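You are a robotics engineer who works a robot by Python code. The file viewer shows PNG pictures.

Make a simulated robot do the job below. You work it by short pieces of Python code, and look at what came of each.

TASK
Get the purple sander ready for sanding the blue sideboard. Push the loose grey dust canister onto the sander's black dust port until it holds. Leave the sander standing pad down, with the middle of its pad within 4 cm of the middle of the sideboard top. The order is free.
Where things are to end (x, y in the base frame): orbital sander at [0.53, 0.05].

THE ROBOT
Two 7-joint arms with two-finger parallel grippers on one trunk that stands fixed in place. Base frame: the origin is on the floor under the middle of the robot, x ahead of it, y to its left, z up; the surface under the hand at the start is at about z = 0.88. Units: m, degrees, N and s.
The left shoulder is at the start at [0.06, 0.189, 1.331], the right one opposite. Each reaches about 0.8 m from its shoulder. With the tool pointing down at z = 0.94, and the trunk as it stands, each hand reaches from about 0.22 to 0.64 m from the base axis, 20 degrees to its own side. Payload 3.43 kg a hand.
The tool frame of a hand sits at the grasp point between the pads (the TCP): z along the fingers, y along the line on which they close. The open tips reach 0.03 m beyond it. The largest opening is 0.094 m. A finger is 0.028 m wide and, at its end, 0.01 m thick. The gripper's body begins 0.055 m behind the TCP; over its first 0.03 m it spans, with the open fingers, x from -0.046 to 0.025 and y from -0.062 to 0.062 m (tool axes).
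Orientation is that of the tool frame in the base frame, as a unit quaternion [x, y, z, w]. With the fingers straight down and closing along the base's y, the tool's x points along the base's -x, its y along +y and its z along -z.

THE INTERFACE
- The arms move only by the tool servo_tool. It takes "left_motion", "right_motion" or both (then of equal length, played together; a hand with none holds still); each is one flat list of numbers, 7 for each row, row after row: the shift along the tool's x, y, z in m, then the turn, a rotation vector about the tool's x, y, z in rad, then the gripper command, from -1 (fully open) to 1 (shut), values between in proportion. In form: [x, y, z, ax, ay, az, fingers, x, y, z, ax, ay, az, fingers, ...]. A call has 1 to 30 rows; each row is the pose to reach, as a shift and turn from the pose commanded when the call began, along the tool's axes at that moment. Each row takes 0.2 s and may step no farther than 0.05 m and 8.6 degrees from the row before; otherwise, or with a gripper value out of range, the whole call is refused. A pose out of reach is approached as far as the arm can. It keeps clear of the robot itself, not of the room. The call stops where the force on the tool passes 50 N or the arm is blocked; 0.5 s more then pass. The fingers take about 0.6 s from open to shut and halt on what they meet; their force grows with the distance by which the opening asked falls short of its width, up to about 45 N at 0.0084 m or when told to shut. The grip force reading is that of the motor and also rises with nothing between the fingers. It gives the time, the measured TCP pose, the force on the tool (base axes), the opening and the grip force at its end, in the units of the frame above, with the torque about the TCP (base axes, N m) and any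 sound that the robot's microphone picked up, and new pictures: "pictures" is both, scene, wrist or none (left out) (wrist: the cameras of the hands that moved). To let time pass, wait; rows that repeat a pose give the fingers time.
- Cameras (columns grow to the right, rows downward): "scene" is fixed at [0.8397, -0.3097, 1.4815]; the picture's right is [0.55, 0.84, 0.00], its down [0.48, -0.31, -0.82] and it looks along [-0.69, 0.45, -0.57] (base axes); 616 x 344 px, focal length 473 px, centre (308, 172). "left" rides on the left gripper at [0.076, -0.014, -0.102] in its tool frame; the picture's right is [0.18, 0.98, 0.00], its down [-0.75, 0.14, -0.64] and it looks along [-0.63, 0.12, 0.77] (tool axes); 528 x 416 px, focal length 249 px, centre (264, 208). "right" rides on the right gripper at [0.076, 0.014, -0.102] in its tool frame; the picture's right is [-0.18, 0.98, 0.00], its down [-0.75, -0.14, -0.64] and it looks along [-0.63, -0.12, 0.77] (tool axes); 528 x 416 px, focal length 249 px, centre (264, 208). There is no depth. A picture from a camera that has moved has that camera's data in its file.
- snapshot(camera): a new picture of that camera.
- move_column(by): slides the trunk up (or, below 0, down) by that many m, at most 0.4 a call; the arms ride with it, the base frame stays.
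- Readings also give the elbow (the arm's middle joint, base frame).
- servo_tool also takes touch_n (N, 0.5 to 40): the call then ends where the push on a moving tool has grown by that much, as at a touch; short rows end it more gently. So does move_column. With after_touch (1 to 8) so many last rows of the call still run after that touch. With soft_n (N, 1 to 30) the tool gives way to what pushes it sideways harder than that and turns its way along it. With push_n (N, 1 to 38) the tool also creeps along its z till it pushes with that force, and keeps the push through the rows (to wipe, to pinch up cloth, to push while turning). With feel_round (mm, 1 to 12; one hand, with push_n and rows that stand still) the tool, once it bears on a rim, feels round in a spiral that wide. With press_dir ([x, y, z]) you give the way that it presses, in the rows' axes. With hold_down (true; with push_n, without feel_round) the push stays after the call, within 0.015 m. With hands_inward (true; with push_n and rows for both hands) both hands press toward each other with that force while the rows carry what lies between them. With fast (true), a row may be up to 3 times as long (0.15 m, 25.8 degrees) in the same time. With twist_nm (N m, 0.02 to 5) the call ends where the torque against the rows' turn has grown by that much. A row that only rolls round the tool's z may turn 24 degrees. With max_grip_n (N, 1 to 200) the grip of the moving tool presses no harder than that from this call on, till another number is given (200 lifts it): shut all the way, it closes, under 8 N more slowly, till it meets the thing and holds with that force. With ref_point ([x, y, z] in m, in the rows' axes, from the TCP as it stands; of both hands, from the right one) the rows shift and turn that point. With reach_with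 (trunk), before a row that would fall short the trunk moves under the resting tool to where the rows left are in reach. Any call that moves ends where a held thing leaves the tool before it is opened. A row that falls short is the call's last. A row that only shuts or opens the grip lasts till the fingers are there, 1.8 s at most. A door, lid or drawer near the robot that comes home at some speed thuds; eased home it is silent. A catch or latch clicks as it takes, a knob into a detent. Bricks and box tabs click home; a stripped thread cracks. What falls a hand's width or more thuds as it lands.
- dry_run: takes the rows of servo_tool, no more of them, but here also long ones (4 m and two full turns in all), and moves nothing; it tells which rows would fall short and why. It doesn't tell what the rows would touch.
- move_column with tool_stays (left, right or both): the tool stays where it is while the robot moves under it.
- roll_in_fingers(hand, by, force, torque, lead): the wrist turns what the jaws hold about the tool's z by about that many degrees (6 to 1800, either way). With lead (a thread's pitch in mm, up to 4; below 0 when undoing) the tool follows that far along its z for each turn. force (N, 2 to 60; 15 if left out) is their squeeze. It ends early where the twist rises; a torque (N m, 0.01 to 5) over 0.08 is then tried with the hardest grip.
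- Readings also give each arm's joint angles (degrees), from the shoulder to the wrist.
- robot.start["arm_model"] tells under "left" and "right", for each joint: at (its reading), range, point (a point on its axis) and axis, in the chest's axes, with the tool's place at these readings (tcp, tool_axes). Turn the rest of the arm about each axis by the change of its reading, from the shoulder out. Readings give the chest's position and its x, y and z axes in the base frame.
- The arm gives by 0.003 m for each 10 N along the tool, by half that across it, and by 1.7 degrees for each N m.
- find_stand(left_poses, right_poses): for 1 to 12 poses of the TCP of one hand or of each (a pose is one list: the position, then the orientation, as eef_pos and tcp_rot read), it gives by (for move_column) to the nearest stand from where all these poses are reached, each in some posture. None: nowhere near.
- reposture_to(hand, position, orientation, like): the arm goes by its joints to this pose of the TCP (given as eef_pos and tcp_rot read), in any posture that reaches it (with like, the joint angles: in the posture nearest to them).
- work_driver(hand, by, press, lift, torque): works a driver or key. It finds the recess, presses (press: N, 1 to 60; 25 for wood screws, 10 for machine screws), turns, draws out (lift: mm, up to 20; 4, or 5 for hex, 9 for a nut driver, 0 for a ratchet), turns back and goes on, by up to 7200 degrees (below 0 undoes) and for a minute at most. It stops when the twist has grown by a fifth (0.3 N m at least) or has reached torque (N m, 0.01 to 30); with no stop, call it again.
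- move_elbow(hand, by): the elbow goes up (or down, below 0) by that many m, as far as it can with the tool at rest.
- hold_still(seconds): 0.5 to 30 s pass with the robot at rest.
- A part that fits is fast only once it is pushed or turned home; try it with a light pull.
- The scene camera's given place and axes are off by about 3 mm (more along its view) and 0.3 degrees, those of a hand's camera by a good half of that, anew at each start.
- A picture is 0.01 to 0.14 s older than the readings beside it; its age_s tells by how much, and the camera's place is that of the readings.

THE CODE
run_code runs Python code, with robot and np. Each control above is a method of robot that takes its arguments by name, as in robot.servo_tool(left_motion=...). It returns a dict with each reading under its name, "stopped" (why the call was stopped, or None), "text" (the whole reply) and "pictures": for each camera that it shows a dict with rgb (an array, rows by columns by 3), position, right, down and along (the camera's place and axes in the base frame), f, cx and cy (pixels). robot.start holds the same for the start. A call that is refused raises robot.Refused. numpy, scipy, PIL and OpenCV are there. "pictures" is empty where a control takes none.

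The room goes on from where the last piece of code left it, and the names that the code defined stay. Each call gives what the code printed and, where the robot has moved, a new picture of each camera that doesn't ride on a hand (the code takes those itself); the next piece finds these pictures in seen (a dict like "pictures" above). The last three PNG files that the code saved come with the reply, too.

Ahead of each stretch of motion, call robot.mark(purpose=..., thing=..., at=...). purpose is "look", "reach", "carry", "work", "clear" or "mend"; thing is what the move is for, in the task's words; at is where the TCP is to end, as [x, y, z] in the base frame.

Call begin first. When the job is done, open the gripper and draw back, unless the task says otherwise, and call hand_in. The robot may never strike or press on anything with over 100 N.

Request:
begin()

```text
The code runs in /workdir/runs/start0.
time: 0.0
left_eef_pos: [0.39, 0.1385, 1.1975]
left_tcp_rot: [0.0, 1.0, 0.001, -0.001]
left_ft_force: [-0.3, 0.2, -0.1]
left_ft_torque: [-0.02, -0.01, -0.02]
left_width: 0.094
left_gripper_force: 0.1
left_joint angles: [-8.7, 17.8, 9.4, 118.6, 0.0, 34.2, 8.8]
left_elbow: [0.2068, 0.1647, 1.6069]
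right_eef_pos: [0.3739, -0.1789, 1.1599]
right_tcp_rot: [0.0, 1.0, 0.0, -0.002]
right_ft_force: [-0.5, 0.1, 0.0]
right_ft_torque: [-0.02, 0.03, -0.03]
right_width: 0.0941
right_gripper_force: 0.1
right_joint angles: [-1.9, 5.2, 37.2, 107.7, 0.0, 29.8, 1.9]
right_elbow: [0.2081, -0.1829, 1.5822]
trunk travel left (down, up): [-0.903, 0.087]
chest position: [0.0022, -0.0004, 1.3307]
chest axes: [[1.0, 0.0004, -0.0013], [-0.0004, 1.0, 0.0001], [0.0013, -0.0001, 1.0]]
at 0 s; pictures: scene
```

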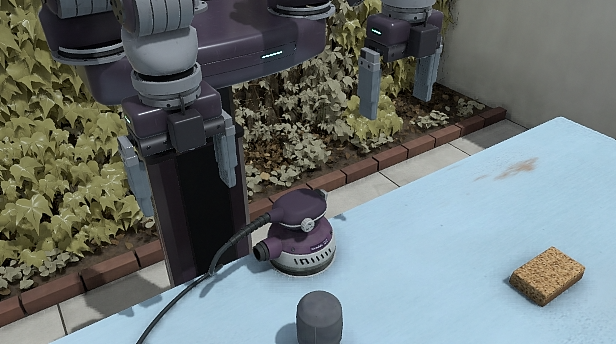

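```python
from PIL import Image
import cv2
print(robot.start.keys())
P={}
for c in ['scene','left','right']:
    r=robot.snapshot(camera=c)
    p=r['pictures'][c]; P[c]=p
    print(c,{k:v for k,v in p.items() if k!='rgb'})
    im=Image.fromarray(p['rgb']); im=im.resize((im.width*2,im.height*2),Image.LANCZOS); im.save(f'{c}0.png')
print(robot.start['arm_model'])
```

```text
dict_keys(['stopped', 'text', 'time', 'left_eef_pos', 'left_tcp_rot', 'left_ft_force', 'left_ft_torque', 'left_width', 'left_gripper_force', 'left_joint angles', 'left_elbow', 'right_eef_pos', 'right_tcp_rot', 'right_ft_force', 'right_ft_torque', 'right_width', 'right_gripper_force', 'right_joint angles', 'right_elbow', 'trunk travel left (down, up)', 'chest position', 'chest axes', 'pictures', 'arm_model'])
scene {'position': array([ 0.8397, -0.3097,  1.4815]), 'right': array([0.5476, 0.8368, 0.    ]), 'down': array([ 0.4797, -0.3139, -0.8193]), 'along': array([-0.6856,  0.4486, -0.5733]), 'f': 472.6, 'cx': 308.0, 'cy': 172.0, 'age_s': 0.129}
left {'position': array([0.3149, 0.1243, 1.2998]), 'right': array([-1.849e-01,  9.828e-01, -5.000e-04]), 'down': array([0.7542, 0.1422, 0.6411]), 'along': array([ 0.6301,  0.1181, -0.7675]), 'f': 248.7, 'cx': 264.0, 'cy': 208.0, 'age_s': 0.039}
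right {'position': array([ 0.2962, -0.165 ,  1.2618]), 'right': array([ 1.832e-01,  9.830e-01, -5.000e-04]), 'down': array([ 0.7545, -0.1403,  0.6412]), 'along': array([ 0.6303, -0.1179, -0.7674]), 'f': 248.7, 'cx': 264.0, 'cy': 208.0, 'age_s': 0.04}
{'left': {'at': [-8.75, 17.76, 9.35, 118.65, 0.0, 34.22, 8.77], 'range': [[-129.0, 129.0], [-18.0, 155.0], [-26.0, 95.0], [2.0, 147.0], [-164.0, 164.0], [-115.0, 55.0], [-172.0, 172.0]], 'point': [[0.0584, 0.189, -0.0995], [0.0583, 0.189, 0.0005], [0.1059, 0.1816, 0.1517], [0.2078, 0.1659, 0.2774], [0.2843, 0.1542, 0.2254], [0.3868, 0.1384, 0.0735], [0.3869, 0.1384, 0.0035]], 'axis': [[-0.0013, 0.0001, 1.0], [0.1521, 0.9884, 0.0001], [0.1521, 0.9884, 0.0001], [0.1521, 0.9884, 0.0001], [-0.5571, 0.0857, 0.826], [0.1521, 0.9884, 0.0001], [-0.0016, 0.0001, 1.0]], 'slides': [False, False, False, False, False, False, False], 'tcp': [0.3871, 0.1384, -0.1315], 'tool_axes': [[-1.0, -0.0003, -0.0016], [-0.0003, 1.0, -0.0001], [0.0016, -0.0001, -1.0]]}, 'right': {'at': [-1.94, 5.25, 37.23, 107.71, -0.01, 29.8, 1.92], 'range': [[-129.0, 129.0], [-18.0, 155.0], [-26.0, 95.0], [2.0, 147.0], [-164.0, 164.0], [-115.0, 55.0], [-172.0, 172.0]], 'point': [[0.0584, -0.1887, -0.0995], [0.0583, -0.1887, 0.0005], [0.0726, -0.1882, 0.1586], [0.2052, -0.1837, 0.2525], [0.2783, -0.1812, 0.1947], [0.3699, -0.1781, 0.0352], [0.37, -0.1782, -0.0348]], 'axis': [[0.0013, -0.0001, -1.0], [-0.0338, 0.9994, -0.0002], [-0.0338, 0.9994, -0.0002], [-0.0338, 0.9994, -0.0002], [0.498, 0.0167, -0.867], [-0.0339, 0.9994, -0.0002], [0.0015, -0.0002, -1.0]], 'slides': [False, False, False, False, False, False, False], 'tcp': [0.3702, -0.1782, -0.1698], 'tool_axes': [[-1.0, -0.0004, -0.0015], [-0.0004, 1.0, -0.0002], [0.0015, -0.0002, -1.0]]}}
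at 0 s; pictures: scene0.png, left0.png, right0.png
```

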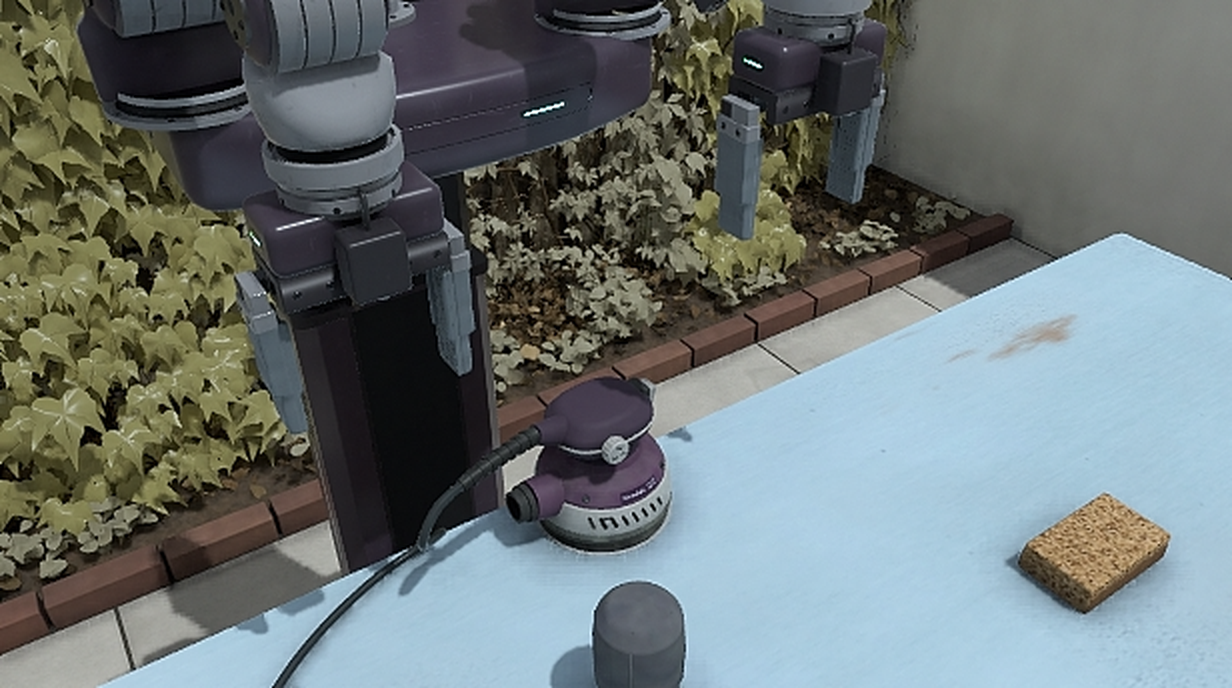

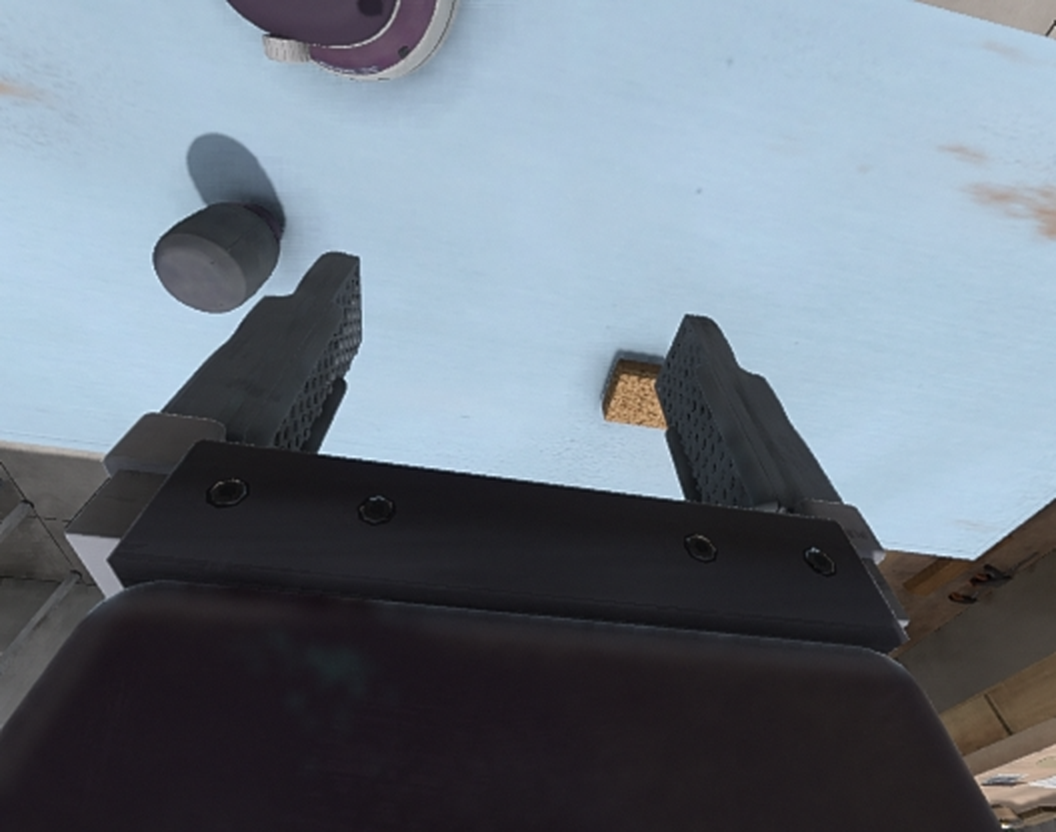

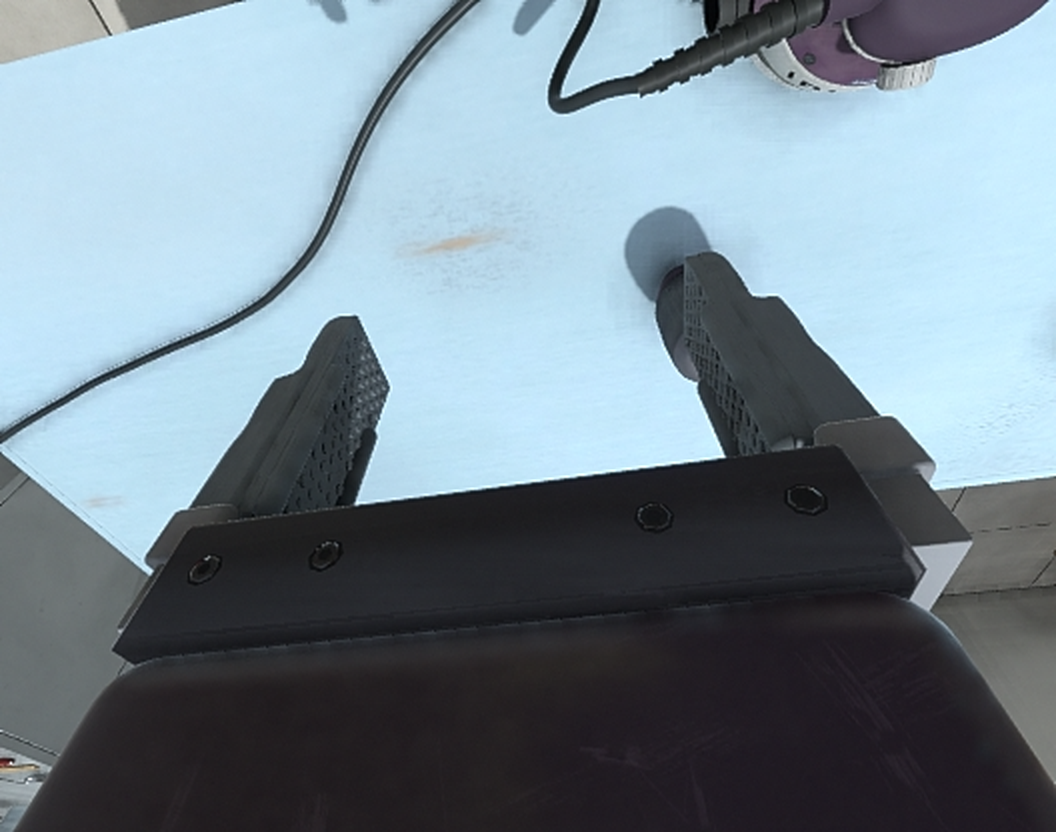

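```python
def ray(p,u,v):
    d=p['along']+p['right']*(u-p['cx'])/p['f']+p['down']*(v-p['cy'])/p['f']
    return np.array(p['position']),d/np.linalg.norm(d)
def onz(p,u,v,z):
    o,d=ray(p,u,v); return o+d*(z-o[2])/d[2]
def proj(p,X):
    X=np.asarray(X,float)-p['position']; z=X@p['along']
    return np.stack([p['cx']+p['f']*(X@p['right'])/z,p['cy']+p['f']*(X@p['down'])/z],-1)
def tri(*obs):
    A=np.zeros((3,3));b=np.zeros(3);R=[]
    for p,u,v in obs:
        o,d=ray(p,u,v);M=np.eye(3)-np.outer(d,d);A+=M;b+=M@o;R.append((o,M))
    X=np.linalg.solve(A,b)
    return X,[np.linalg.norm(M@(X-o)) for o,M in R]
def crop(p,box,s,name,gamma=1.0,grid=10,over=None):
    x0,y0,x1,y1=box
    a=p['rgb'][y0:y1,x0:x1].astype(np.float32)/255
    a=(a**gamma*255).astype(np.uint8)
    a=cv2.resize(a,None,fx=s,fy=s,interpolation=cv2.INTER_CUBIC)
    a=np.ascontiguousarray(a)
    if grid:
        for x in range((x0//grid+1)*grid,x1,grid):
            X=int((x-x0+0.5)*s); cv2.line(a,(X,0),(X,8),(255,255,0),1); cv2.putText(a,str(x),(X-12,20),0,0.4,(255,0,0),1)
        for y in range((y0//grid+1)*grid,y1,grid):
            Y=int((y-y0+0.5)*s); cv2.line(a,(0,Y),(8,Y),(255,255,0),1); cv2.putText(a,str(y),(10,Y+4),0,0.4,(255,0,0),1)
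    if over is not None:
        for pts,col in over:
            uv=proj(p,np.atleast_2d(pts))
            for u,v in uv:
                cv2.circle(a,(int((u-x0+0.5)*s),int((v-y0+0.5)*s)),1 if len(uv)>1 else 3,col,-1)
    Image.fromarray(a).save(name)
def avg(c,n=8):
    ps=[robot.snapshot(camera=c)['pictures'][c] for i in range(n)]
    p=dict(ps[-1]); p['rgb']=np.mean([q['rgb'].astype(float) for q in ps],0).round().astype(np.uint8); return p
for c in P: P[c]=avg(c)
crop(P['scene'],(230,175,360,290),8,'a.png',0.7)
crop(P['scene'],(270,280,360,344),8,'b.png',0.7)
crop(P['left'],(60,0,240,170),6,'c.png',0.7)
```

```text
at 0 s; pictures: a.png, b.png, c.png
```

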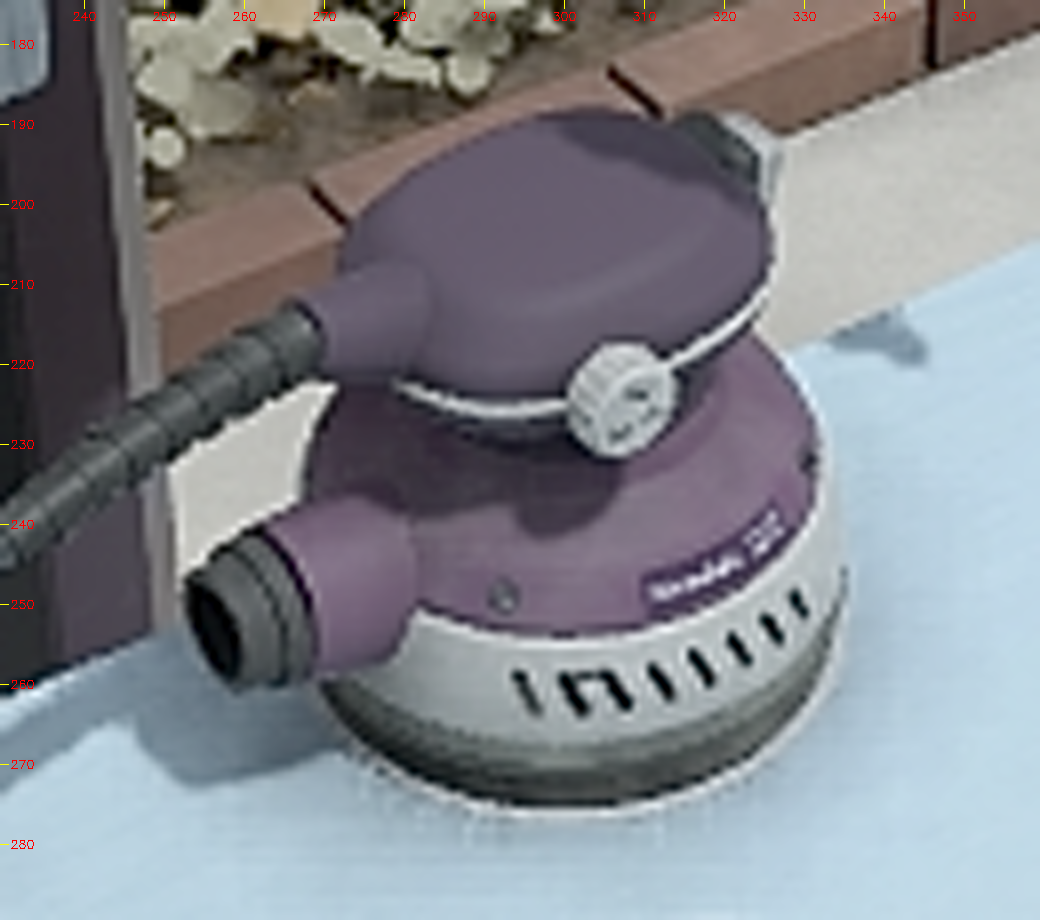

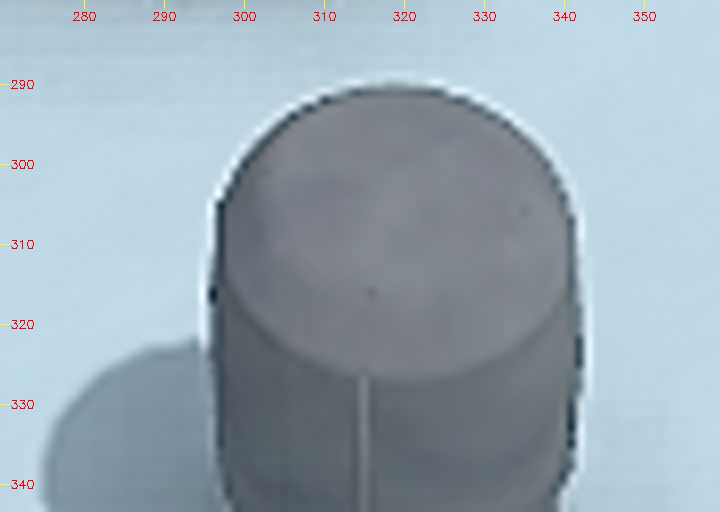

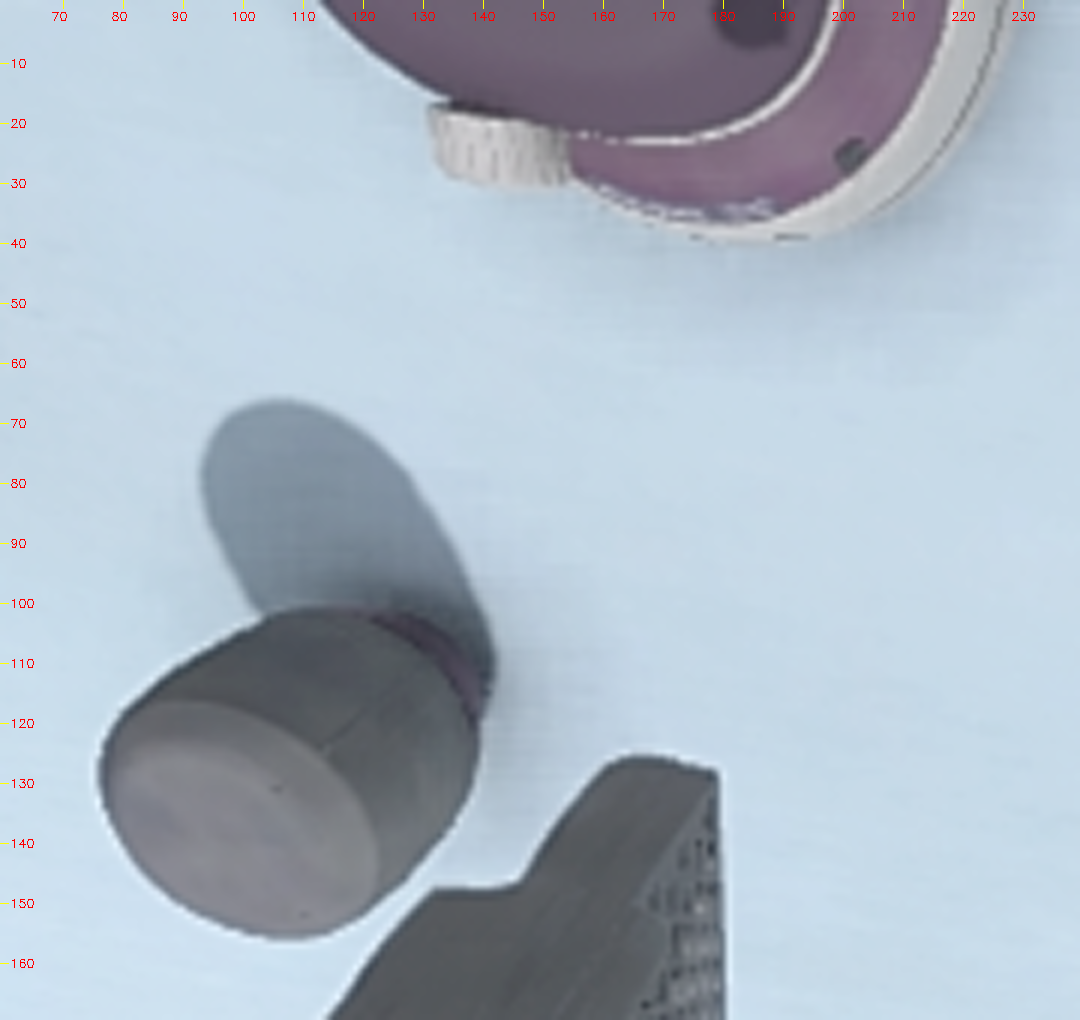

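```python
crop(P['right'],(260,0,528,80),5,'a.png',0.6)
crop(P['right'],(290,90,400,210),7,'b.png',0.6)
S,L,Rr=P['scene'],P['left'],P['right']
print('dot top canister',tri((S,316,316),(L,105.5,131)))
print('dot2',tri((S,335,305.7),(L,110,151.7)))
print('screw',tri((S,330.5,232),(L,201.3,25.5)))
print('dial face',tri((S,308.3,225.8),(L,143.5,29)))
print('screw2', tri((S,292.5,248.5),(Rr,404,29)))
for uv in [(302,276.5),(335.5,250),(269,258)]:
    print(onz(S,*uv,0.88))
print('corner',onz(S,560,117,0.88), onz(L,487,279,0.88), onz(Rr,0,32,0.88),onz(Rr,125,0,0.88),onz(L,0,220,.88),onz(Rr,0,225,.88),onz(Rr,70,283,.88))
print('block',onz(S,543,306,0.88),onz(S,509,284,0.88),onz(S,583,276,0.88))
```

```text
dot top canister (array([ 0.4994528 , -0.07397335,  0.95325213]), [np.float64(9.825677675677574e-05), np.float64(9.825677675683571e-05)])
dot2 (array([ 0.51633484, -0.05729982,  0.98093456]), [np.float64(0.0013788268259122517), np.float64(0.0013788268259121938)])
screw (array([0.35209638, 0.05491995, 0.93030777]), [np.float64(0.0006198051306484888), np.float64(0.0006198051306485569)])
dial face (array([0.36162623, 0.00335327, 0.97644429]), [np.float64(0.0002855262621816736), np.float64(0.0002855262621816265)])
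screw2 (array([ 0.34806126, -0.01884265,  0.92700184]), [np.float64(4.152289378245483e-05), np.float64(4.1522893782462714e-05)])
[ 0.3721226  -0.01585676  0.88      ]
[0.35192291 0.06849514 0.88      ]
[ 0.30389012 -0.04123236  0.88      ]
corner [0.27408872 0.86237368 0.88      ] [0.8026628  0.87066185 0.88      ] [ 0.26551078 -0.49720833  0.88      ] [ 0.26599405 -0.32610074  0.88      ] [ 0.80698098 -0.39945531  0.88      ] [ 0.55357278 -0.78332589  0.88      ] [ 0.77203318 -0.78198606  0.88      ]
block [0.63266013 0.2694701  0.88      ] [0.5739933  0.26252158 0.88      ] [0.63106034 0.38187581 0.88      ]
at 0 s; pictures: a.png, b.png
```

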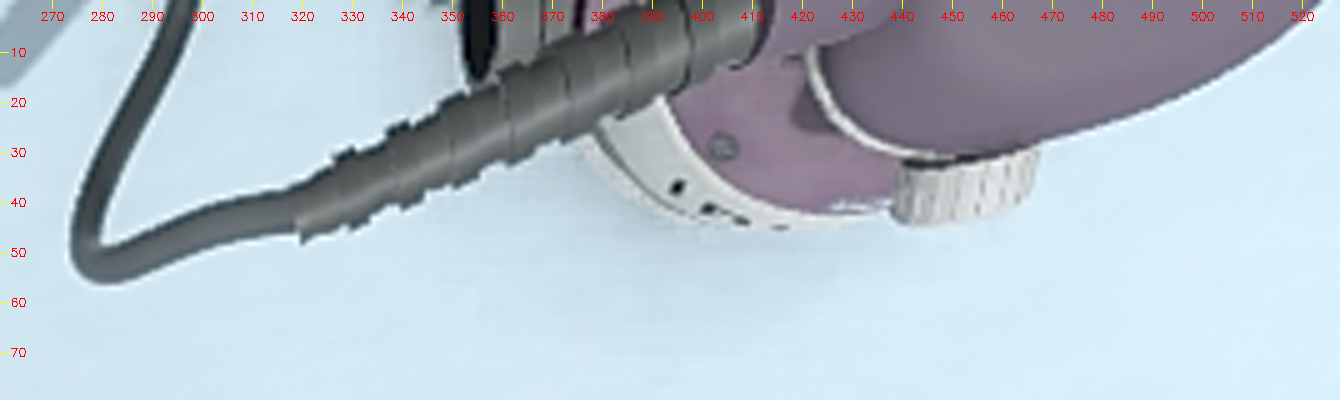

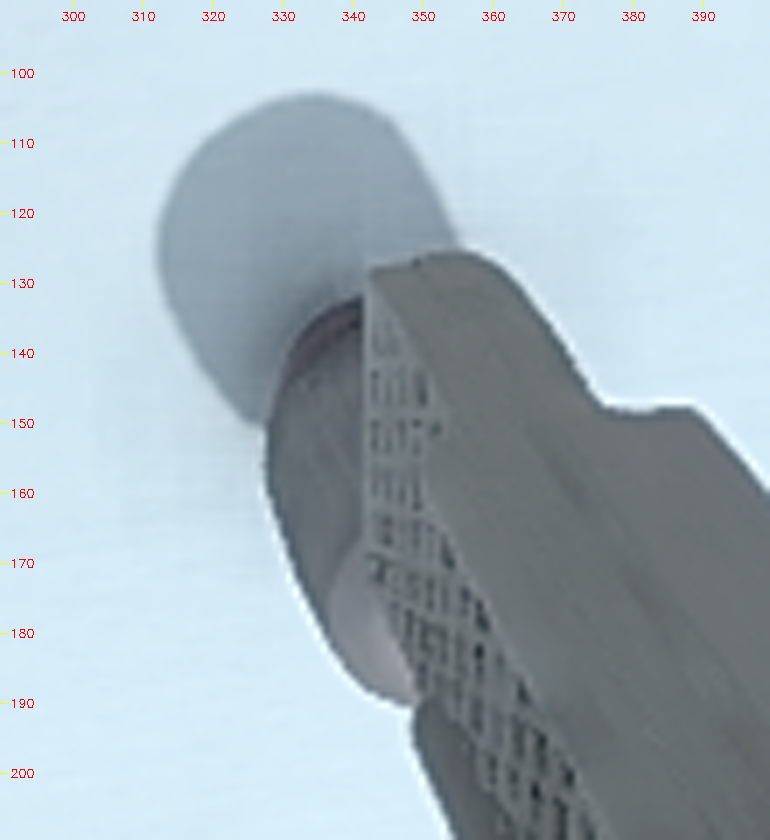

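```python
from scipy.optimize import least_squares
from scipy.spatial.transform import Rotation as Rot, Slerp
def circ(c,r,n=(0,0,1),N=90):
    n=np.array(n,float);n/=np.linalg.norm(n)
    e1=np.cross(n,[0,0,1.]) if abs(n[2])<0.9 else np.cross(n,[1.,0,0]); e1/=np.linalg.norm(e1); e2=np.cross(n,e1)
    t=np.linspace(0,2*np.pi,N,endpoint=False)
    return np.array(c)+r*(np.outer(np.cos(t),e1)+np.outer(np.sin(t),e2))
def uncrop(pts,box,s): return [(x/s+box[0]-0.5,y/s+box[1]-0.5) for x,y in pts]
# canister shoulder circle
sp=uncrop([(226,280),(260,335),(310,367),(365,380),(430,380),(490,365),(540,330),(568,280)],(270,280),8)
lp=uncrop([(125,715),(180,700),(250,712),(315,750),(360,805),(380,860),(370,900)],(60,0),6)
def res(q):
    return [np.linalg.norm(onz(p,u,v,q[2])[:2]-q[:2])-q[3] for p,ps in((S,sp),(L,lp)) for u,v in ps]
f=least_squares(res,[0.5,-0.07,0.97,0.028]);print('canister shoulder',f.x,np.round(f.fun*1000,1)); can=f.x
pp=uncrop([(345,735),(400,772),(480,800),(570,810),(660,798),(740,765),(800,715),(838,650)],(230,175),8)
f=least_squares(lambda q:[np.linalg.norm(onz(S,u,v,0.88)[:2]-q[:2])-q[2] for u,v in pp],[0.31,0.02,0.06]);print('pad',f.x,np.round(f.fun*1000,1))
# purple/grey border circle
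s2=uncrop([(420,612),(490,632),(570,638),(650,626),(720,598),(780,555),(815,500)],(230,175),8)
l2=uncrop([(948,10),(935,65),(900,130),(850,182),(790,215),(720,226)],(60,0),6)
r2=uncrop([(665,105),(690,155),(735,195),(790,213),(840,212)],(260,0),5)
f=least_squares(lambda q:[np.linalg.norm(onz(p,u,v,q[2])[:2]-q[:2])-q[3] for p,ps in((S,s2),(L,l2),(Rr,r2)) for u,v in ps],[0.31,0.02,0.92,0.06]);print('border',f.x,np.round(f.fun*1000,1)); sb=f.x
print('relief start',tri((S,267,217),(Rr,410,3)))
print('bend',tri((S,211.5,270),(Rr,279,52)))
crop(S,(120,190,300,344),6,'a.png',0.7)
ov=[(circ([can[0],can[1],z],r),c) for z,r,c in [(can[2],can[3],(255,0,0)),(0.88,0.022,(0,255,0)),(0.91,0.03,(255,255,0)),(0.94,0.03,(0,255,255))]]
crop(L,(60,60,180,170),8,'b.png',0.6,over=ov)
crop(Rr,(290,90,400,210),7,'c.png',0.6,over=ov)
```

```text
canister shoulder [ 0.50216898 -0.0728012   0.97115647  0.03015815] [-1.4 -0.4 -0.1 -0.3 -0.   0.9  1.2  0.8  1.   0.4  0.5  0.4 -0.5 -0.6
 -1.8]
pad [0.31652186 0.01600691 0.0622425 ] [ 0.1 -0.1 -0.3  0.1  0.2  0.1 -0.2  0.1]
border [0.31425981 0.01853097 0.91915533 0.05423782] [ 1.4  0.5 -0.1 -0.6 -0.9 -0.1  0.8 -1.  -0.2  0.   0.4  1.2  1.9 -0.5
 -0.3 -0.5 -0.8 -1.3]
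relief start (array([ 0.32031105, -0.04646972,  0.99002648]), [np.float64(0.001823204548184275), np.float64(0.0018232045481843594)])
bend (array([ 0.34089626, -0.15744081,  0.95030353]), [np.float64(0.0002765471773781595), np.float64(0.0002765471773781266)])
at 0 s; pictures: a.png, b.png, c.png
```

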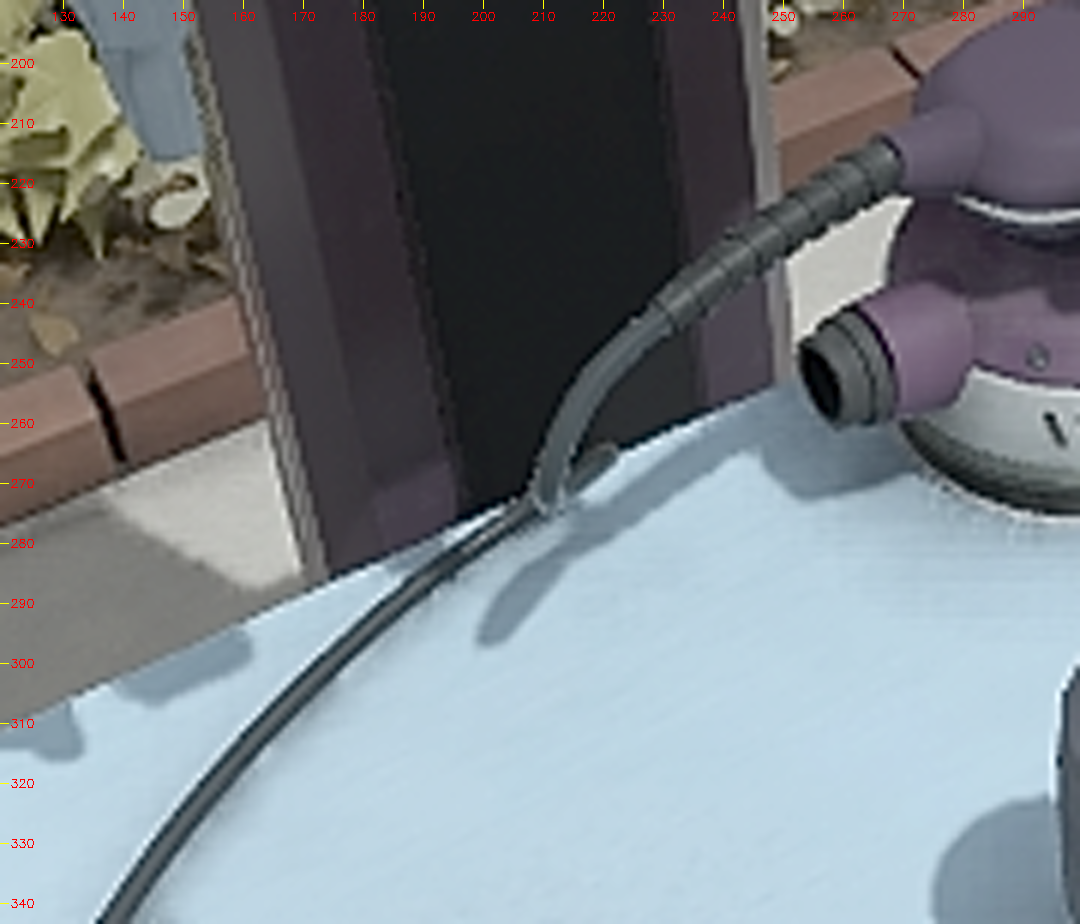

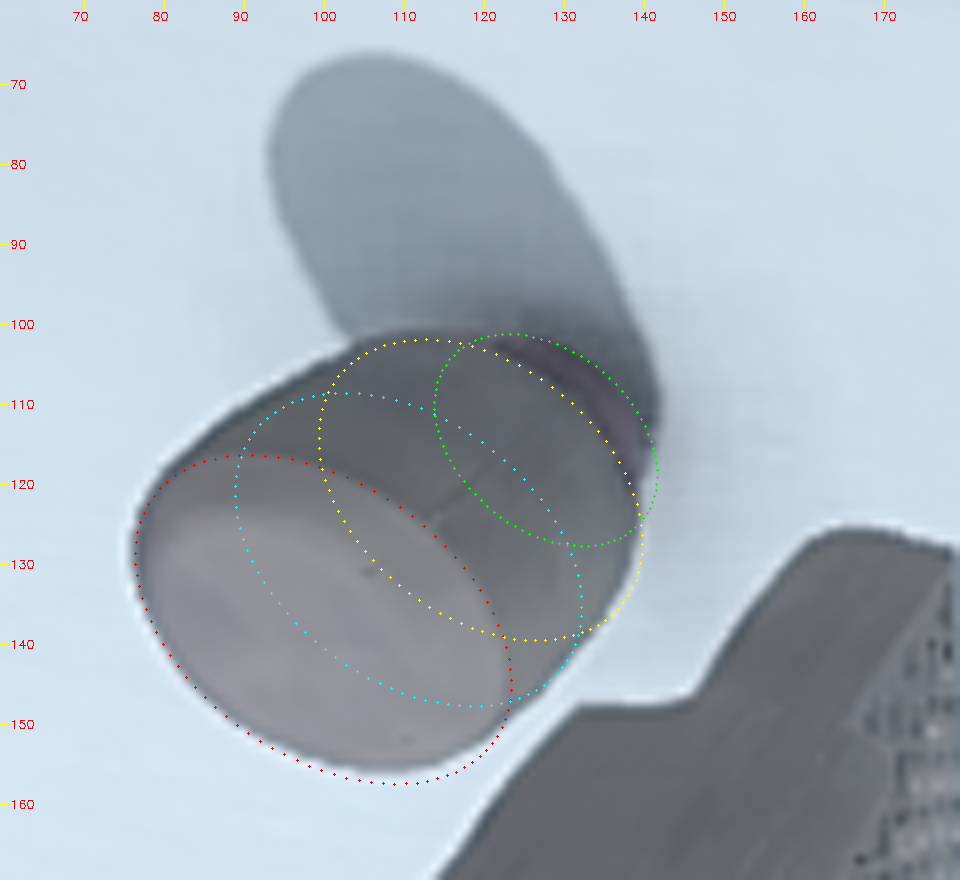

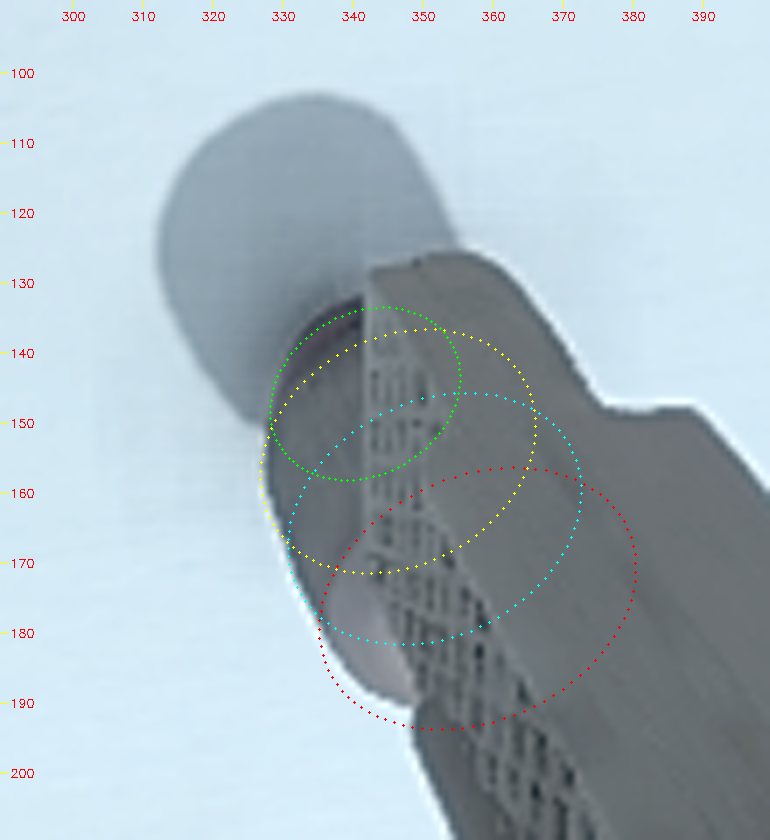

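```python
last=robot.start
def pose(h,r=None):
    r=r or last
    return np.array(r[h+'_eef_pos'],float),Rot.from_quat(r[h+'_tcp_rot'])
def frame(x,z):
    x=np.array(x,float);z=np.array(z,float);z/=np.linalg.norm(z);x=x-z*(x@z);x/=np.linalg.norm(x)
    return Rot.from_matrix(np.stack([x,np.cross(z,x),z],1))
d2r=np.deg2rad
def hdir(a): return np.array([np.cos(d2r(a)),np.sin(d2r(a)),0.])
UP=np.array([0,0,1.])
def Rpick(psi,th): return frame(-np.sin(d2r(th))*hdir(psi)-np.cos(d2r(th))*UP, np.cos(d2r(th))*hdir(psi)-np.sin(d2r(th))*UP)
def Rins(psi,th): return frame(np.cos(d2r(th))*hdir(psi)+np.sin(d2r(th))*UP, np.sin(d2r(th))*hdir(psi)-np.cos(d2r(th))*UP)
def Rdown(psi): return frame(hdir(psi),-UP)
def torows(p0,R0,traj):
    out=[]
    for p,R,g in traj:
        out+=list(R0.inv().apply(np.array(p)-p0))+list((R0.inv()*R).as_rotvec())+[float(g)]
    return [float(v) for v in out]
def ease(n,ramp=0.3):
    t=(np.arange(n)+0.5)/n; v=np.minimum(1,np.minimum(t,1-t)/ramp); v=np.sin(v*np.pi/2); s=np.cumsum(v); return s/s[-1]
def bez(pts,s):
    pts=[np.array(p,float) for p in pts]
    while len(pts)>1: pts=[a*(1-s)+b*s for a,b in zip(pts[:-1],pts[1:])]
    return pts[0]
def path(p0,R0,pts,R1,g,n,rs=(0,1)):
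    sl=Slerp([0,1],Rot.concatenate([R0,R1]))
    return [(bez([p0]+list(pts),s),sl(float(np.clip((s-rs[0])/(rs[1]-rs[0]),0,1))),g) for s in ease(n)]
def steps(p0,R0,tr):
    ps=[p0]+[t[0] for t in tr];Rs=[R0]+[t[1] for t in tr]
    return max(np.linalg.norm(a-b) for a,b in zip(ps[:-1],ps[1:])),max(np.rad2deg((a.inv()*b).magnitude()) for a,b in zip(Rs[:-1],Rs[1:]))
AM=robot.start['arm_model']
def fk(h,q,chest=None):
    m=AM[h];R=np.eye(3);t=np.zeros(3);pts=[]
    for i in range(7):
        p=np.array(m['point'][i]);pts.append(R@p+t)
        Ri=Rot.from_rotvec(np.array(m['axis'][i])*d2r(q[i]-m['at'][i])).as_matrix()
        t=t+R@(p-Ri@p);R=R@Ri
    c=np.array(last['chest position']) if chest is None else chest
    return R@np.array(m['tcp'])+t+c,Rot.from_matrix(R@np.array(m['tool_axes']).T),np.array(pts)+c
def ik(h,p,R,q0,chest=None):
    lo,hi=np.array(AM[h]['range']).T
    def r(q):
        a,b,_=fk(h,q,chest);return np.r_[(a-p)*1000,np.rad2deg((b.inv()*R).as_rotvec())*3,(q-q0)*0.02]
    f=least_squares(r,np.clip(q0,lo+.01,hi-.01),bounds=(lo,hi));return f.x,np.linalg.norm(f.fun[:6])
TH=60
p0,R0=pose('right');q=np.array(last['right_joint angles'])
Rp=Rpick(15,TH);g=np.array([0.502,-0.073,0.943]);pre=g-0.09*Rp.apply([0,0,1])
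Ri=Rins(90,TH)
tr=path(p0,R0,[pre],Rp,-1,4)+path(pre,Rp,[g],Rp,-1,2)+path(g,Rp,[g+[0,0,0.1],[0.54,-0.22,1.05]],Ri,-1,8)+[(np.array([0.53,-0.13,0.922]),Ri,-1),(np.array([0.53,-0.08,0.922]),Ri,-1)]
for p,R,_ in tr:
    q,e=ik('right',p,R,q);print(np.round(p,3),np.round(q),round(e,1))
print(robot.dry_run(right_motion=torows(p0,R0,tr))['text'])
p0,R0=pose('left');q=np.array(last['left_joint angles'])
tr=path(p0,R0,[[0.315,0.031,1.09]],Rdown(90),-1,3)+[(np.array(p),Rdown(90),-1) for p in([0.315,0.031,0.985],[0.42,0.045,1.02],[0.53,0.063,0.985])]
for p,R,_ in tr:
    q,e=ik('left',p,R,q);print(np.round(p,3),np.round(q),round(e,1))
print(robot.dry_run(left_motion=torows(p0,R0,tr))['text'])
```

```text
[ 0.39  -0.161  1.134] [ -5.   8.  41. 106.   1.  20.   1.] 0.0
[ 0.416 -0.132  1.09 ] [-9. 11. 51. 99.  8.  4. -7.] 0.0
[ 0.443 -0.102  1.047] [-13.  19.  56.  93.  -2. -12.   3.] 0.0
[ 0.459 -0.085  1.021] [-15.  25.  58.  87.  -1. -20.   0.] 0.0
[ 0.48  -0.079  0.982] [-15.  36.  56.  78.  -1. -20.   0.] 0.0
[ 0.502 -0.073  0.943] [-15.  47.  53.  69.  -1. -19.   0.] 0.0
[ 0.502 -0.073  0.953] [-14.  46.  49.  72.  -9. -14.  13.] 0.0
[ 0.503 -0.078  0.976] [-10.  59.  16.  94. -52. -11.  66.] 0.1
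[ 0.506 -0.09   1.   ] [  -5.   65.   -1.   98. -113.  -20.  139.] 0.1
[ 0.512 -0.11   1.02 ] [   2.   67.   -5.   93. -128.  -35.  166.] 0.0
[ 0.518 -0.137  1.034] [  10.   73.  -12.   94. -123.  -48.  172.] 15.6
[ 0.527 -0.171  1.044] [  17.   76.  -12.   95. -113.  -56.  172.] 43.3
[ 0.536 -0.205  1.049] [  23.   78.  -12.   97. -105.  -60.  172.] 69.6
[ 0.54 -0.22  1.05] [  26.   78.  -12.   98. -101.  -62.  172.] 80.5
[ 0.53  -0.13   0.922] [ 14.  97. -12.  85. -92. -58. 172.] 63.1
[ 0.53  -0.08   0.922] [  8.  97. -12.  86. -86. -57. 172.] 59.2
right hand would fall short: row 11, 12, 13, 14, 15, 16 (row 11: joint 7 at its end (1 is at the shoulder); short by 0.019 m and 12.0 degrees; another posture of the arm reaches the last pose; with reach_with the robot looks for a place from which the rows are in reach)
[0.367 0.106 1.165] [-15.  19.  13. 121.  -0.  27. -12.] 0.0
[0.338 0.064 1.123] [-24.  23.  17. 122.  -0.  17. -38.] 0.0
[0.315 0.031 1.09 ] [-32.  27.  20. 121.   0.  11. -58.] 0.0
[0.315 0.031 0.985] [-32.  45.  26. 111.  -1.  -2. -57.] 0.0
[0.42  0.045 1.02 ] [-22.  48.  17.  98.   0.  17. -68.] 0.0
[0.53  0.063 0.985] [-15.  68.   7.  72.   0.  33. -75.] 0.0
every row is in reach
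at 0 s; pictures: scene
```

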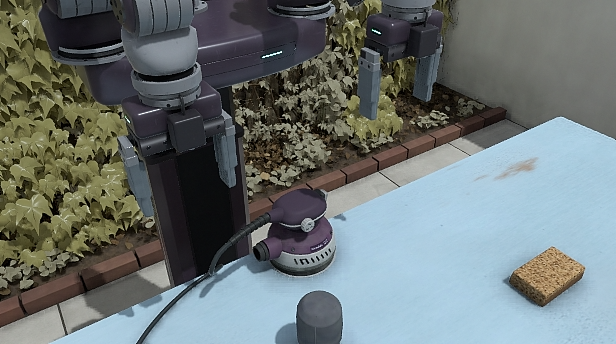

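```python
p0,R0=pose('right')
for TH in (50,55,60):
  for pi_ in (75,90):
    for pp_ in (-90,-60,-30,0,30,60):
        q=np.array(last['right_joint angles'])
        Rp=Rpick(pp_,TH);g=np.array([0.502,-0.073,0.943]);pre=g-0.09*Rp.apply([0,0,1])
        Ri=Rins(pi_,TH);c=np.array([0.53,0.05,0.922]);a=hdir(pi_)
        tr=path(p0,R0,[pre],Rp,-1,6)+path(pre,Rp,[g],Rp,-1,2)+path(g,Rp,[g+[0,0,0.1],c-0.25*a+[0,0,0.08]],Ri,-1,14)+[(c-0.19*a,Ri,-1),(c-0.13*a,Ri,-1)]
        Q=[];E=[]
        for p,R,_ in tr:
            q,e=ik('right',p,R,q);Q.append(q);E.append(e)
        t=robot.dry_run(right_motion=torows(p0,R0,tr))['text']
        print(TH,pi_,pp_,np.round(Q[7]),np.round(Q[-1]),round(max(E),1),np.abs(np.diff(Q,axis=0)).max().round(),t[:110])
```

```text
50 75 -90 [-29.  91. -12.  71. -42.  55. 150.] [ 6. 82.  9. 78. 91. 49. 13.] 30.1 59.0 right hand would fall short: row 5, 6, 7, 8, 9, 10 (row 5: the arm would meet the other arm; short by 0.028 m 
50 75 -60 [-32.  61.  53.  35. -57.  50. 137.] [ 6. 67. 45. 50. 84. 49. 24.] 0.0 40.0 right hand would fall short: row 5, 6, 7, 8 (row 5: the arm would meet the other arm; short by 0.026 m and 8.0
50 75 -30 [-29.  44.  84.  24. -82.  34. 133.] [ 6. 67. 45. 50. 84. 49. 24.] 0.1 49.0 right hand would fall short: row 17, 18, 19, 20, 21, 22, 23, 24 (row 17: joint 7 at its end (1 is at the shoul
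50 75 0 [-21.  56.  41.  81.  22. -38.  -1.] [  5.  92. -12.  99. -72. -50. 172.] 28.2 35.0 right hand would fall short: row 19, 20, 21, 22, 23, 24 (row 19: joint 7 at its end (1 is at the shoulder); sh
50 75 30 [  -9.   37.   84.   41.  145.   24. -164.] [ 6. 80. 14. 75. 90. 49. 14.] 0.2 70.0 every row is in reach
50 75 60 [  -0.   44.   84.   23.   81.   34. -132.] [ 6. 69. 41. 53. 85. 49. 22.] 0.0 34.0 every row is in reach
50 90 -90 [-29.  91. -12.  71. -42.  55. 150.] [  5.  98. -12.  69.  66.  55.  31.] 30.1 59.0 right hand would fall short: row 5, 6, 7, 8, 9, 10, 20, 21, 22, 23, 24 (row 5: the arm would meet the other ar
50 90 -60 [-32.  61.  53.  35. -57.  50. 137.] [  5.  98. -12.  69.  66.  55.  31.] 23.4 47.0 right hand would fall short: row 5, 6, 7, 8, 20, 21, 22, 23, 24 (row 5: the arm would meet the other arm; shor
50 90 -30 [-29.  44.  84.  24. -82.  34. 133.] [  5.  98. -12.  69.  66.  55.  31.] 23.4 42.0 right hand would fall short: row 20, 21, 22, 23, 24 (row 20: joint 6 at its end (1 is at the shoulder); short 
50 90 0 [-21.  56.  41.  81.  22. -38.  -1.] [  5.  93. -12.  90. -84. -48. 172.] 65.8 56.0 right hand would fall short: row 17, 18, 19, 20, 21, 22, 23, 24 (row 17: joint 7 at its end (1 is at the shoul
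50 90 30 [  -9.   37.   84.   41.  145.   24. -164.] [  5.  98. -12.  69.  66.  55.  31.] 23.4 70.0 right hand would fall short: row 20, 21, 22, 23, 24 (row 20: joint 6 at its end (1 is at the shoulder); short 
50 90 60 [  -0.   44.   84.   23.   81.   34. -132.] [  5.  98. -12.  69.  66.  55.  31.] 23.4 36.0 right hand would fall short: row 19, 20, 21, 22, 23, 24 (row 19: joint 6 at its end (1 is at the shoulder); sh
55 75 -90 [-28.  91. -12.  69. -38.  55. 146.] [  7.  95. -12.  88.  92.  54.  11.] 18.4 58.0 right hand would fall short: row 5, 6, 7, 8, 22, 23 (row 5: joint 6 at its end (1 is at the shoulder); short b
55 75 -60 [-30.  58.  54.  36. -53.  46. 133.] [  7.  95. -12.  88.  92.  54.  11.] 5.7 62.0 right hand would fall short: row 5, 6, 7, 21, 22, 23 (row 5: the arm would meet the other arm; short by 0.014 
55 75 -30 [-27.  43.  84.  22. -72.  30. 122.] [  7.  95. -12.  88.  92.  54.  11.] 5.7 57.0 right hand would fall short: row 21, 22, 23 (row 21: joint 6 at its end (1 is at the shoulder); short by 0.004
55 75 0 [ -20.   36.   85.   37. -135.   16.  153.] [  6.  94. -12.  97. -73. -55. 172.] 29.1 70.0 right hand would fall short: row 19, 20, 21, 22, 23, 24 (row 19: joint 7 at its end (1 is at the shoulder); sh
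55 75 30 [ -10.   36.   85.   37.  133.   16. -152.] [  7.  95. -13.  88.  92.  54.  11.] 5.7 67.0 right hand would fall short: row 21, 22, 23 (row 21: joint 6 at its end (1 is at the shoulder); short by 0.008
55 75 60 [  -2.   43.   83.   23.   72.   31. -122.] [  7.  95. -13.  88.  92.  54.  11.] 5.7 32.0 right hand would fall short: row 20, 21, 22, 23 (row 20: joint 6 at its end (1 is at the shoulder); short by 0
55 90 -90 [-28.  91. -12.  69. -38.  55. 146.] [  6.  98. -12.  71.  71.  55.  26.] 34.8 58.0 right hand would fall short: row 5, 6, 7, 8, 20, 21, 22, 23, 24 (row 5: joint 6 at its end (1 is at the should
55 90 -60 [-30.  58.  54.  36. -53.  46. 133.] [  6.  98. -12.  71.  71.  55.  26.] 34.8 62.0 right hand would fall short: row 5, 6, 7, 20, 21, 22, 23, 24 (row 5: the arm would meet the other arm; short b
55 90 -30 [-27.  43.  84.  22. -72.  30. 122.] [  6.  98. -12.  71.  71.  55.  26.] 34.8 59.0 right hand would fall short: row 19, 20, 21, 22, 23, 24 (row 19: joint 6 at its end (1 is at the shoulder); sh
55 90 0 [ -20.   36.   85.   37. -135.   16.  153.] [  7.  95. -12.  88. -85. -53. 172.] 68.4 70.0 right hand would fall short: row 16, 17, 18, 19, 20, 21, 22, 23, 24 (row 16: joint 7 at its end (1 is at the s
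55 90 30 [ -10.   36.   85.   37.  133.   16. -152.] [  6.  98. -12.  71.  71.  55.  26.] 34.8 67.0 right hand would fall short: row 19, 20, 21, 22, 23, 24 (row 19: joint 6 at its end (1 is at the shoulder); sh
55 90 60 [  -2.   43.   83.   23.   72.   31. -122.] [  6.  98. -12.  71.  71.  55.  26.] 34.8 47.0 right hand would fall short: row 18, 19, 20, 21, 22, 23, 24 (row 18: joint 6 at its end (1 is at the shoulder)
60 75 -90 [-26.  89. -10.  70. -35.  52. 143.] [  7. 103. -26.  94.  92.  55.  10.] 19.9 40.0 right hand would fall short: row 6, 20, 21, 22, 23, 24 (row 6: joint 6 at its end (1 is at the shoulder); shor
60 75 -60 [-28.  57.  53.  40. -49.  41. 128.] [  7. 103. -26.  94.  92.  55.  10.] 19.9 75.0 right hand would fall short: row 6, 20, 21, 22, 23, 24 (row 6: the arm would meet the other arm; short by 0.01
60 75 -30 [-25.  42.  79.  29. -65.  27. 114.] [  7. 103. -26.  94.  92.  55.  10.] 19.9 65.0 right hand would fall short: row 20, 21, 22, 23, 24 (row 20: joint 6 at its end (1 is at the shoulder); short 
60 75 0 [ -19.   35.   87.   32. -104.   10.  120.] [  8.  96. -12.  95. -75. -59. 172.] 30.1 46.0 right hand would fall short: row 18, 19, 20, 21, 22, 23, 24 (row 18: joint 3, 7 at its end (1 is at the should
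60 75 30 [ -10.   35.   87.   31.  102.   10. -119.] [  7. 103. -26.  94.  92.  55.  10.] 19.9 44.0 right hand would fall short: row 19, 20, 21, 22, 23, 24 (row 19: joint 6 at its end (1 is at the shoulder); sh
60 75 60 [  -4.   42.   78.   29.   65.   27. -115.] [  7. 103. -26.  94.  92.  55.  10.] 19.9 45.0 right hand would fall short: row 18, 19, 20, 21, 22, 23, 24 (row 18: joint 3, 6 at its end (1 is at the should
60 90 -90 [-26.  89. -10.  70. -35.  52. 143.] [  6.  98. -12.  73.  74.  55.  23.] 46.7 40.0 right hand would fall short: row 6, 19, 20, 21, 22, 23, 24 (row 6: joint 6 at its end (1 is at the shoulder); 
60 90 -60 [-28.  57.  53.  40. -49.  41. 128.] [  6.  98. -12.  73.  74.  55.  23.] 46.7 42.0 right hand would fall short: row 6, 19, 20, 21, 22, 23, 24 (row 6: the arm would meet the other arm; short by 
60 90 -30 [-25.  42.  79.  29. -65.  27. 114.] [  6.  98. -12.  73.  74.  55.  23.] 46.7 41.0 right hand would fall short: row 19, 20, 21, 22, 23, 24 (row 19: joint 6 at its end (1 is at the shoulder); sh
60 90 0 [ -19.   35.   87.   32. -104.   10.  120.] [  8.  97. -12.  86. -86. -57. 172.] 71.2 46.0 right hand would fall short: row 16, 17, 18, 19, 20, 21, 22, 23, 24 (row 16: joint 7 at its end (1 is at the s
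60 90 30 [ -10.   35.   87.   31.  102.   10. -119.] [  6.  98. -12.  73.  74.  55.  23.] 46.7 44.0 right hand would fall short: row 18, 19, 20, 21, 22, 23, 24 (row 18: joint 6 at its end (1 is at the shoulder)
60 90 60 [  -4.   42.   78.   29.   65.   27. -115.] [  6.  98. -12.  73.  74.  55.  23.] 46.7 43.0 right hand would fall short: row 16, 17, 18, 19, 20, 21, 22, 23, 24 (row 16: joint 3, 6 at its end (1 is at th
at 0 s; pictures: scene
```

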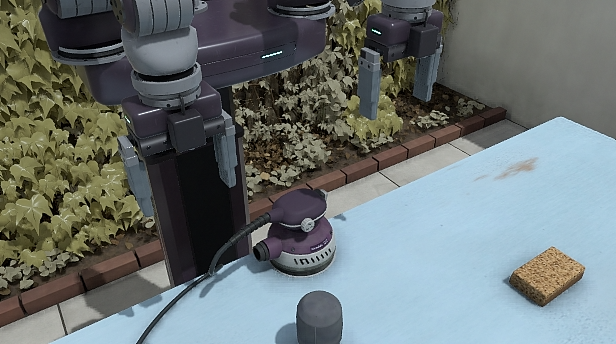

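```python
TH=48;PP=60
Rp=Rpick(PP,TH);g=np.array([0.502,-0.073,0.943]);pre=g-0.085*Rp.apply([0,0,1])
pr,Rr0=pose('right');pl,Rl0=pose('left')
n=15
trR=path(pr,Rr0,[pre-0.09*Rp.apply([0,0,1])+[0,0,0.03],pre],Rp,-1,n)
trL=path(pl,Rl0,[[0.318,0.04,1.15],[0.315,0.031,1.08]],Rdown(92),-1,n)
print(steps(pr,Rr0,trR),steps(pl,Rl0,trL))
print(robot.dry_run(right_motion=torows(pr,Rr0,trR),left_motion=torows(pl,Rl0,trL))['text'])
for pi_ in (70,75,80,85):
    Ri=Rins(pi_,TH);c=np.array([0.53,0.05,0.922]);a=hdir(pi_)
    tR=trR[2::3]+path(pre,Rp,[g],Rp,-1,2)+path(g,Rp,[g+[0,0,0.1],c-0.25*a+[0.05,0,0.08]],Ri,-1,12)+[(c-0.19*a,Ri,-1),(c-0.13*a,Ri,-1)]
    gl=np.array([0.315,0.031,0.985])
    tL=trL[2::3]+path(trL[-1][0],Rdown(92),[gl],Rdown(92),-1,2)+path(gl,Rdown(92),[gl+[0,0,0.05],[0.53,0.063,1.03],[0.53,0.063,0.985]],Rdown(pi_),-1,12)
    tL+=[tL[-1]]*2
    print(pi_,robot.dry_run(right_motion=torows(pr,Rr0,tR),left_motion=torows(pl,Rl0,tL))['text'])
```

```text
(np.float64(0.017678521279252048), np.float64(6.141881252290975)) (np.float64(0.018475911183277568), np.float64(7.483785723085682))
every row is in reach
70 every row is in reach
75 every row is in reach
80 right hand would fall short: row 18, 19 (row 18: joint 3, 6 at its end (1 is at the shoulder); short by 0.006 m and 3.0 degrees; another posture of the arm reaches the last pose; with reach_with the robot looks for a place from which the rows are in reach)
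85 right hand would fall short: row 17, 18, 19, 20 (row 17: joint 6 at its end (1 is at the shoulder); short by 0.018 m and 12.0 degrees; another posture of the arm reaches the last pose; with reach_with the robot looks for a place from which the rows are in reach)
at 0 s; pictures: scene
```

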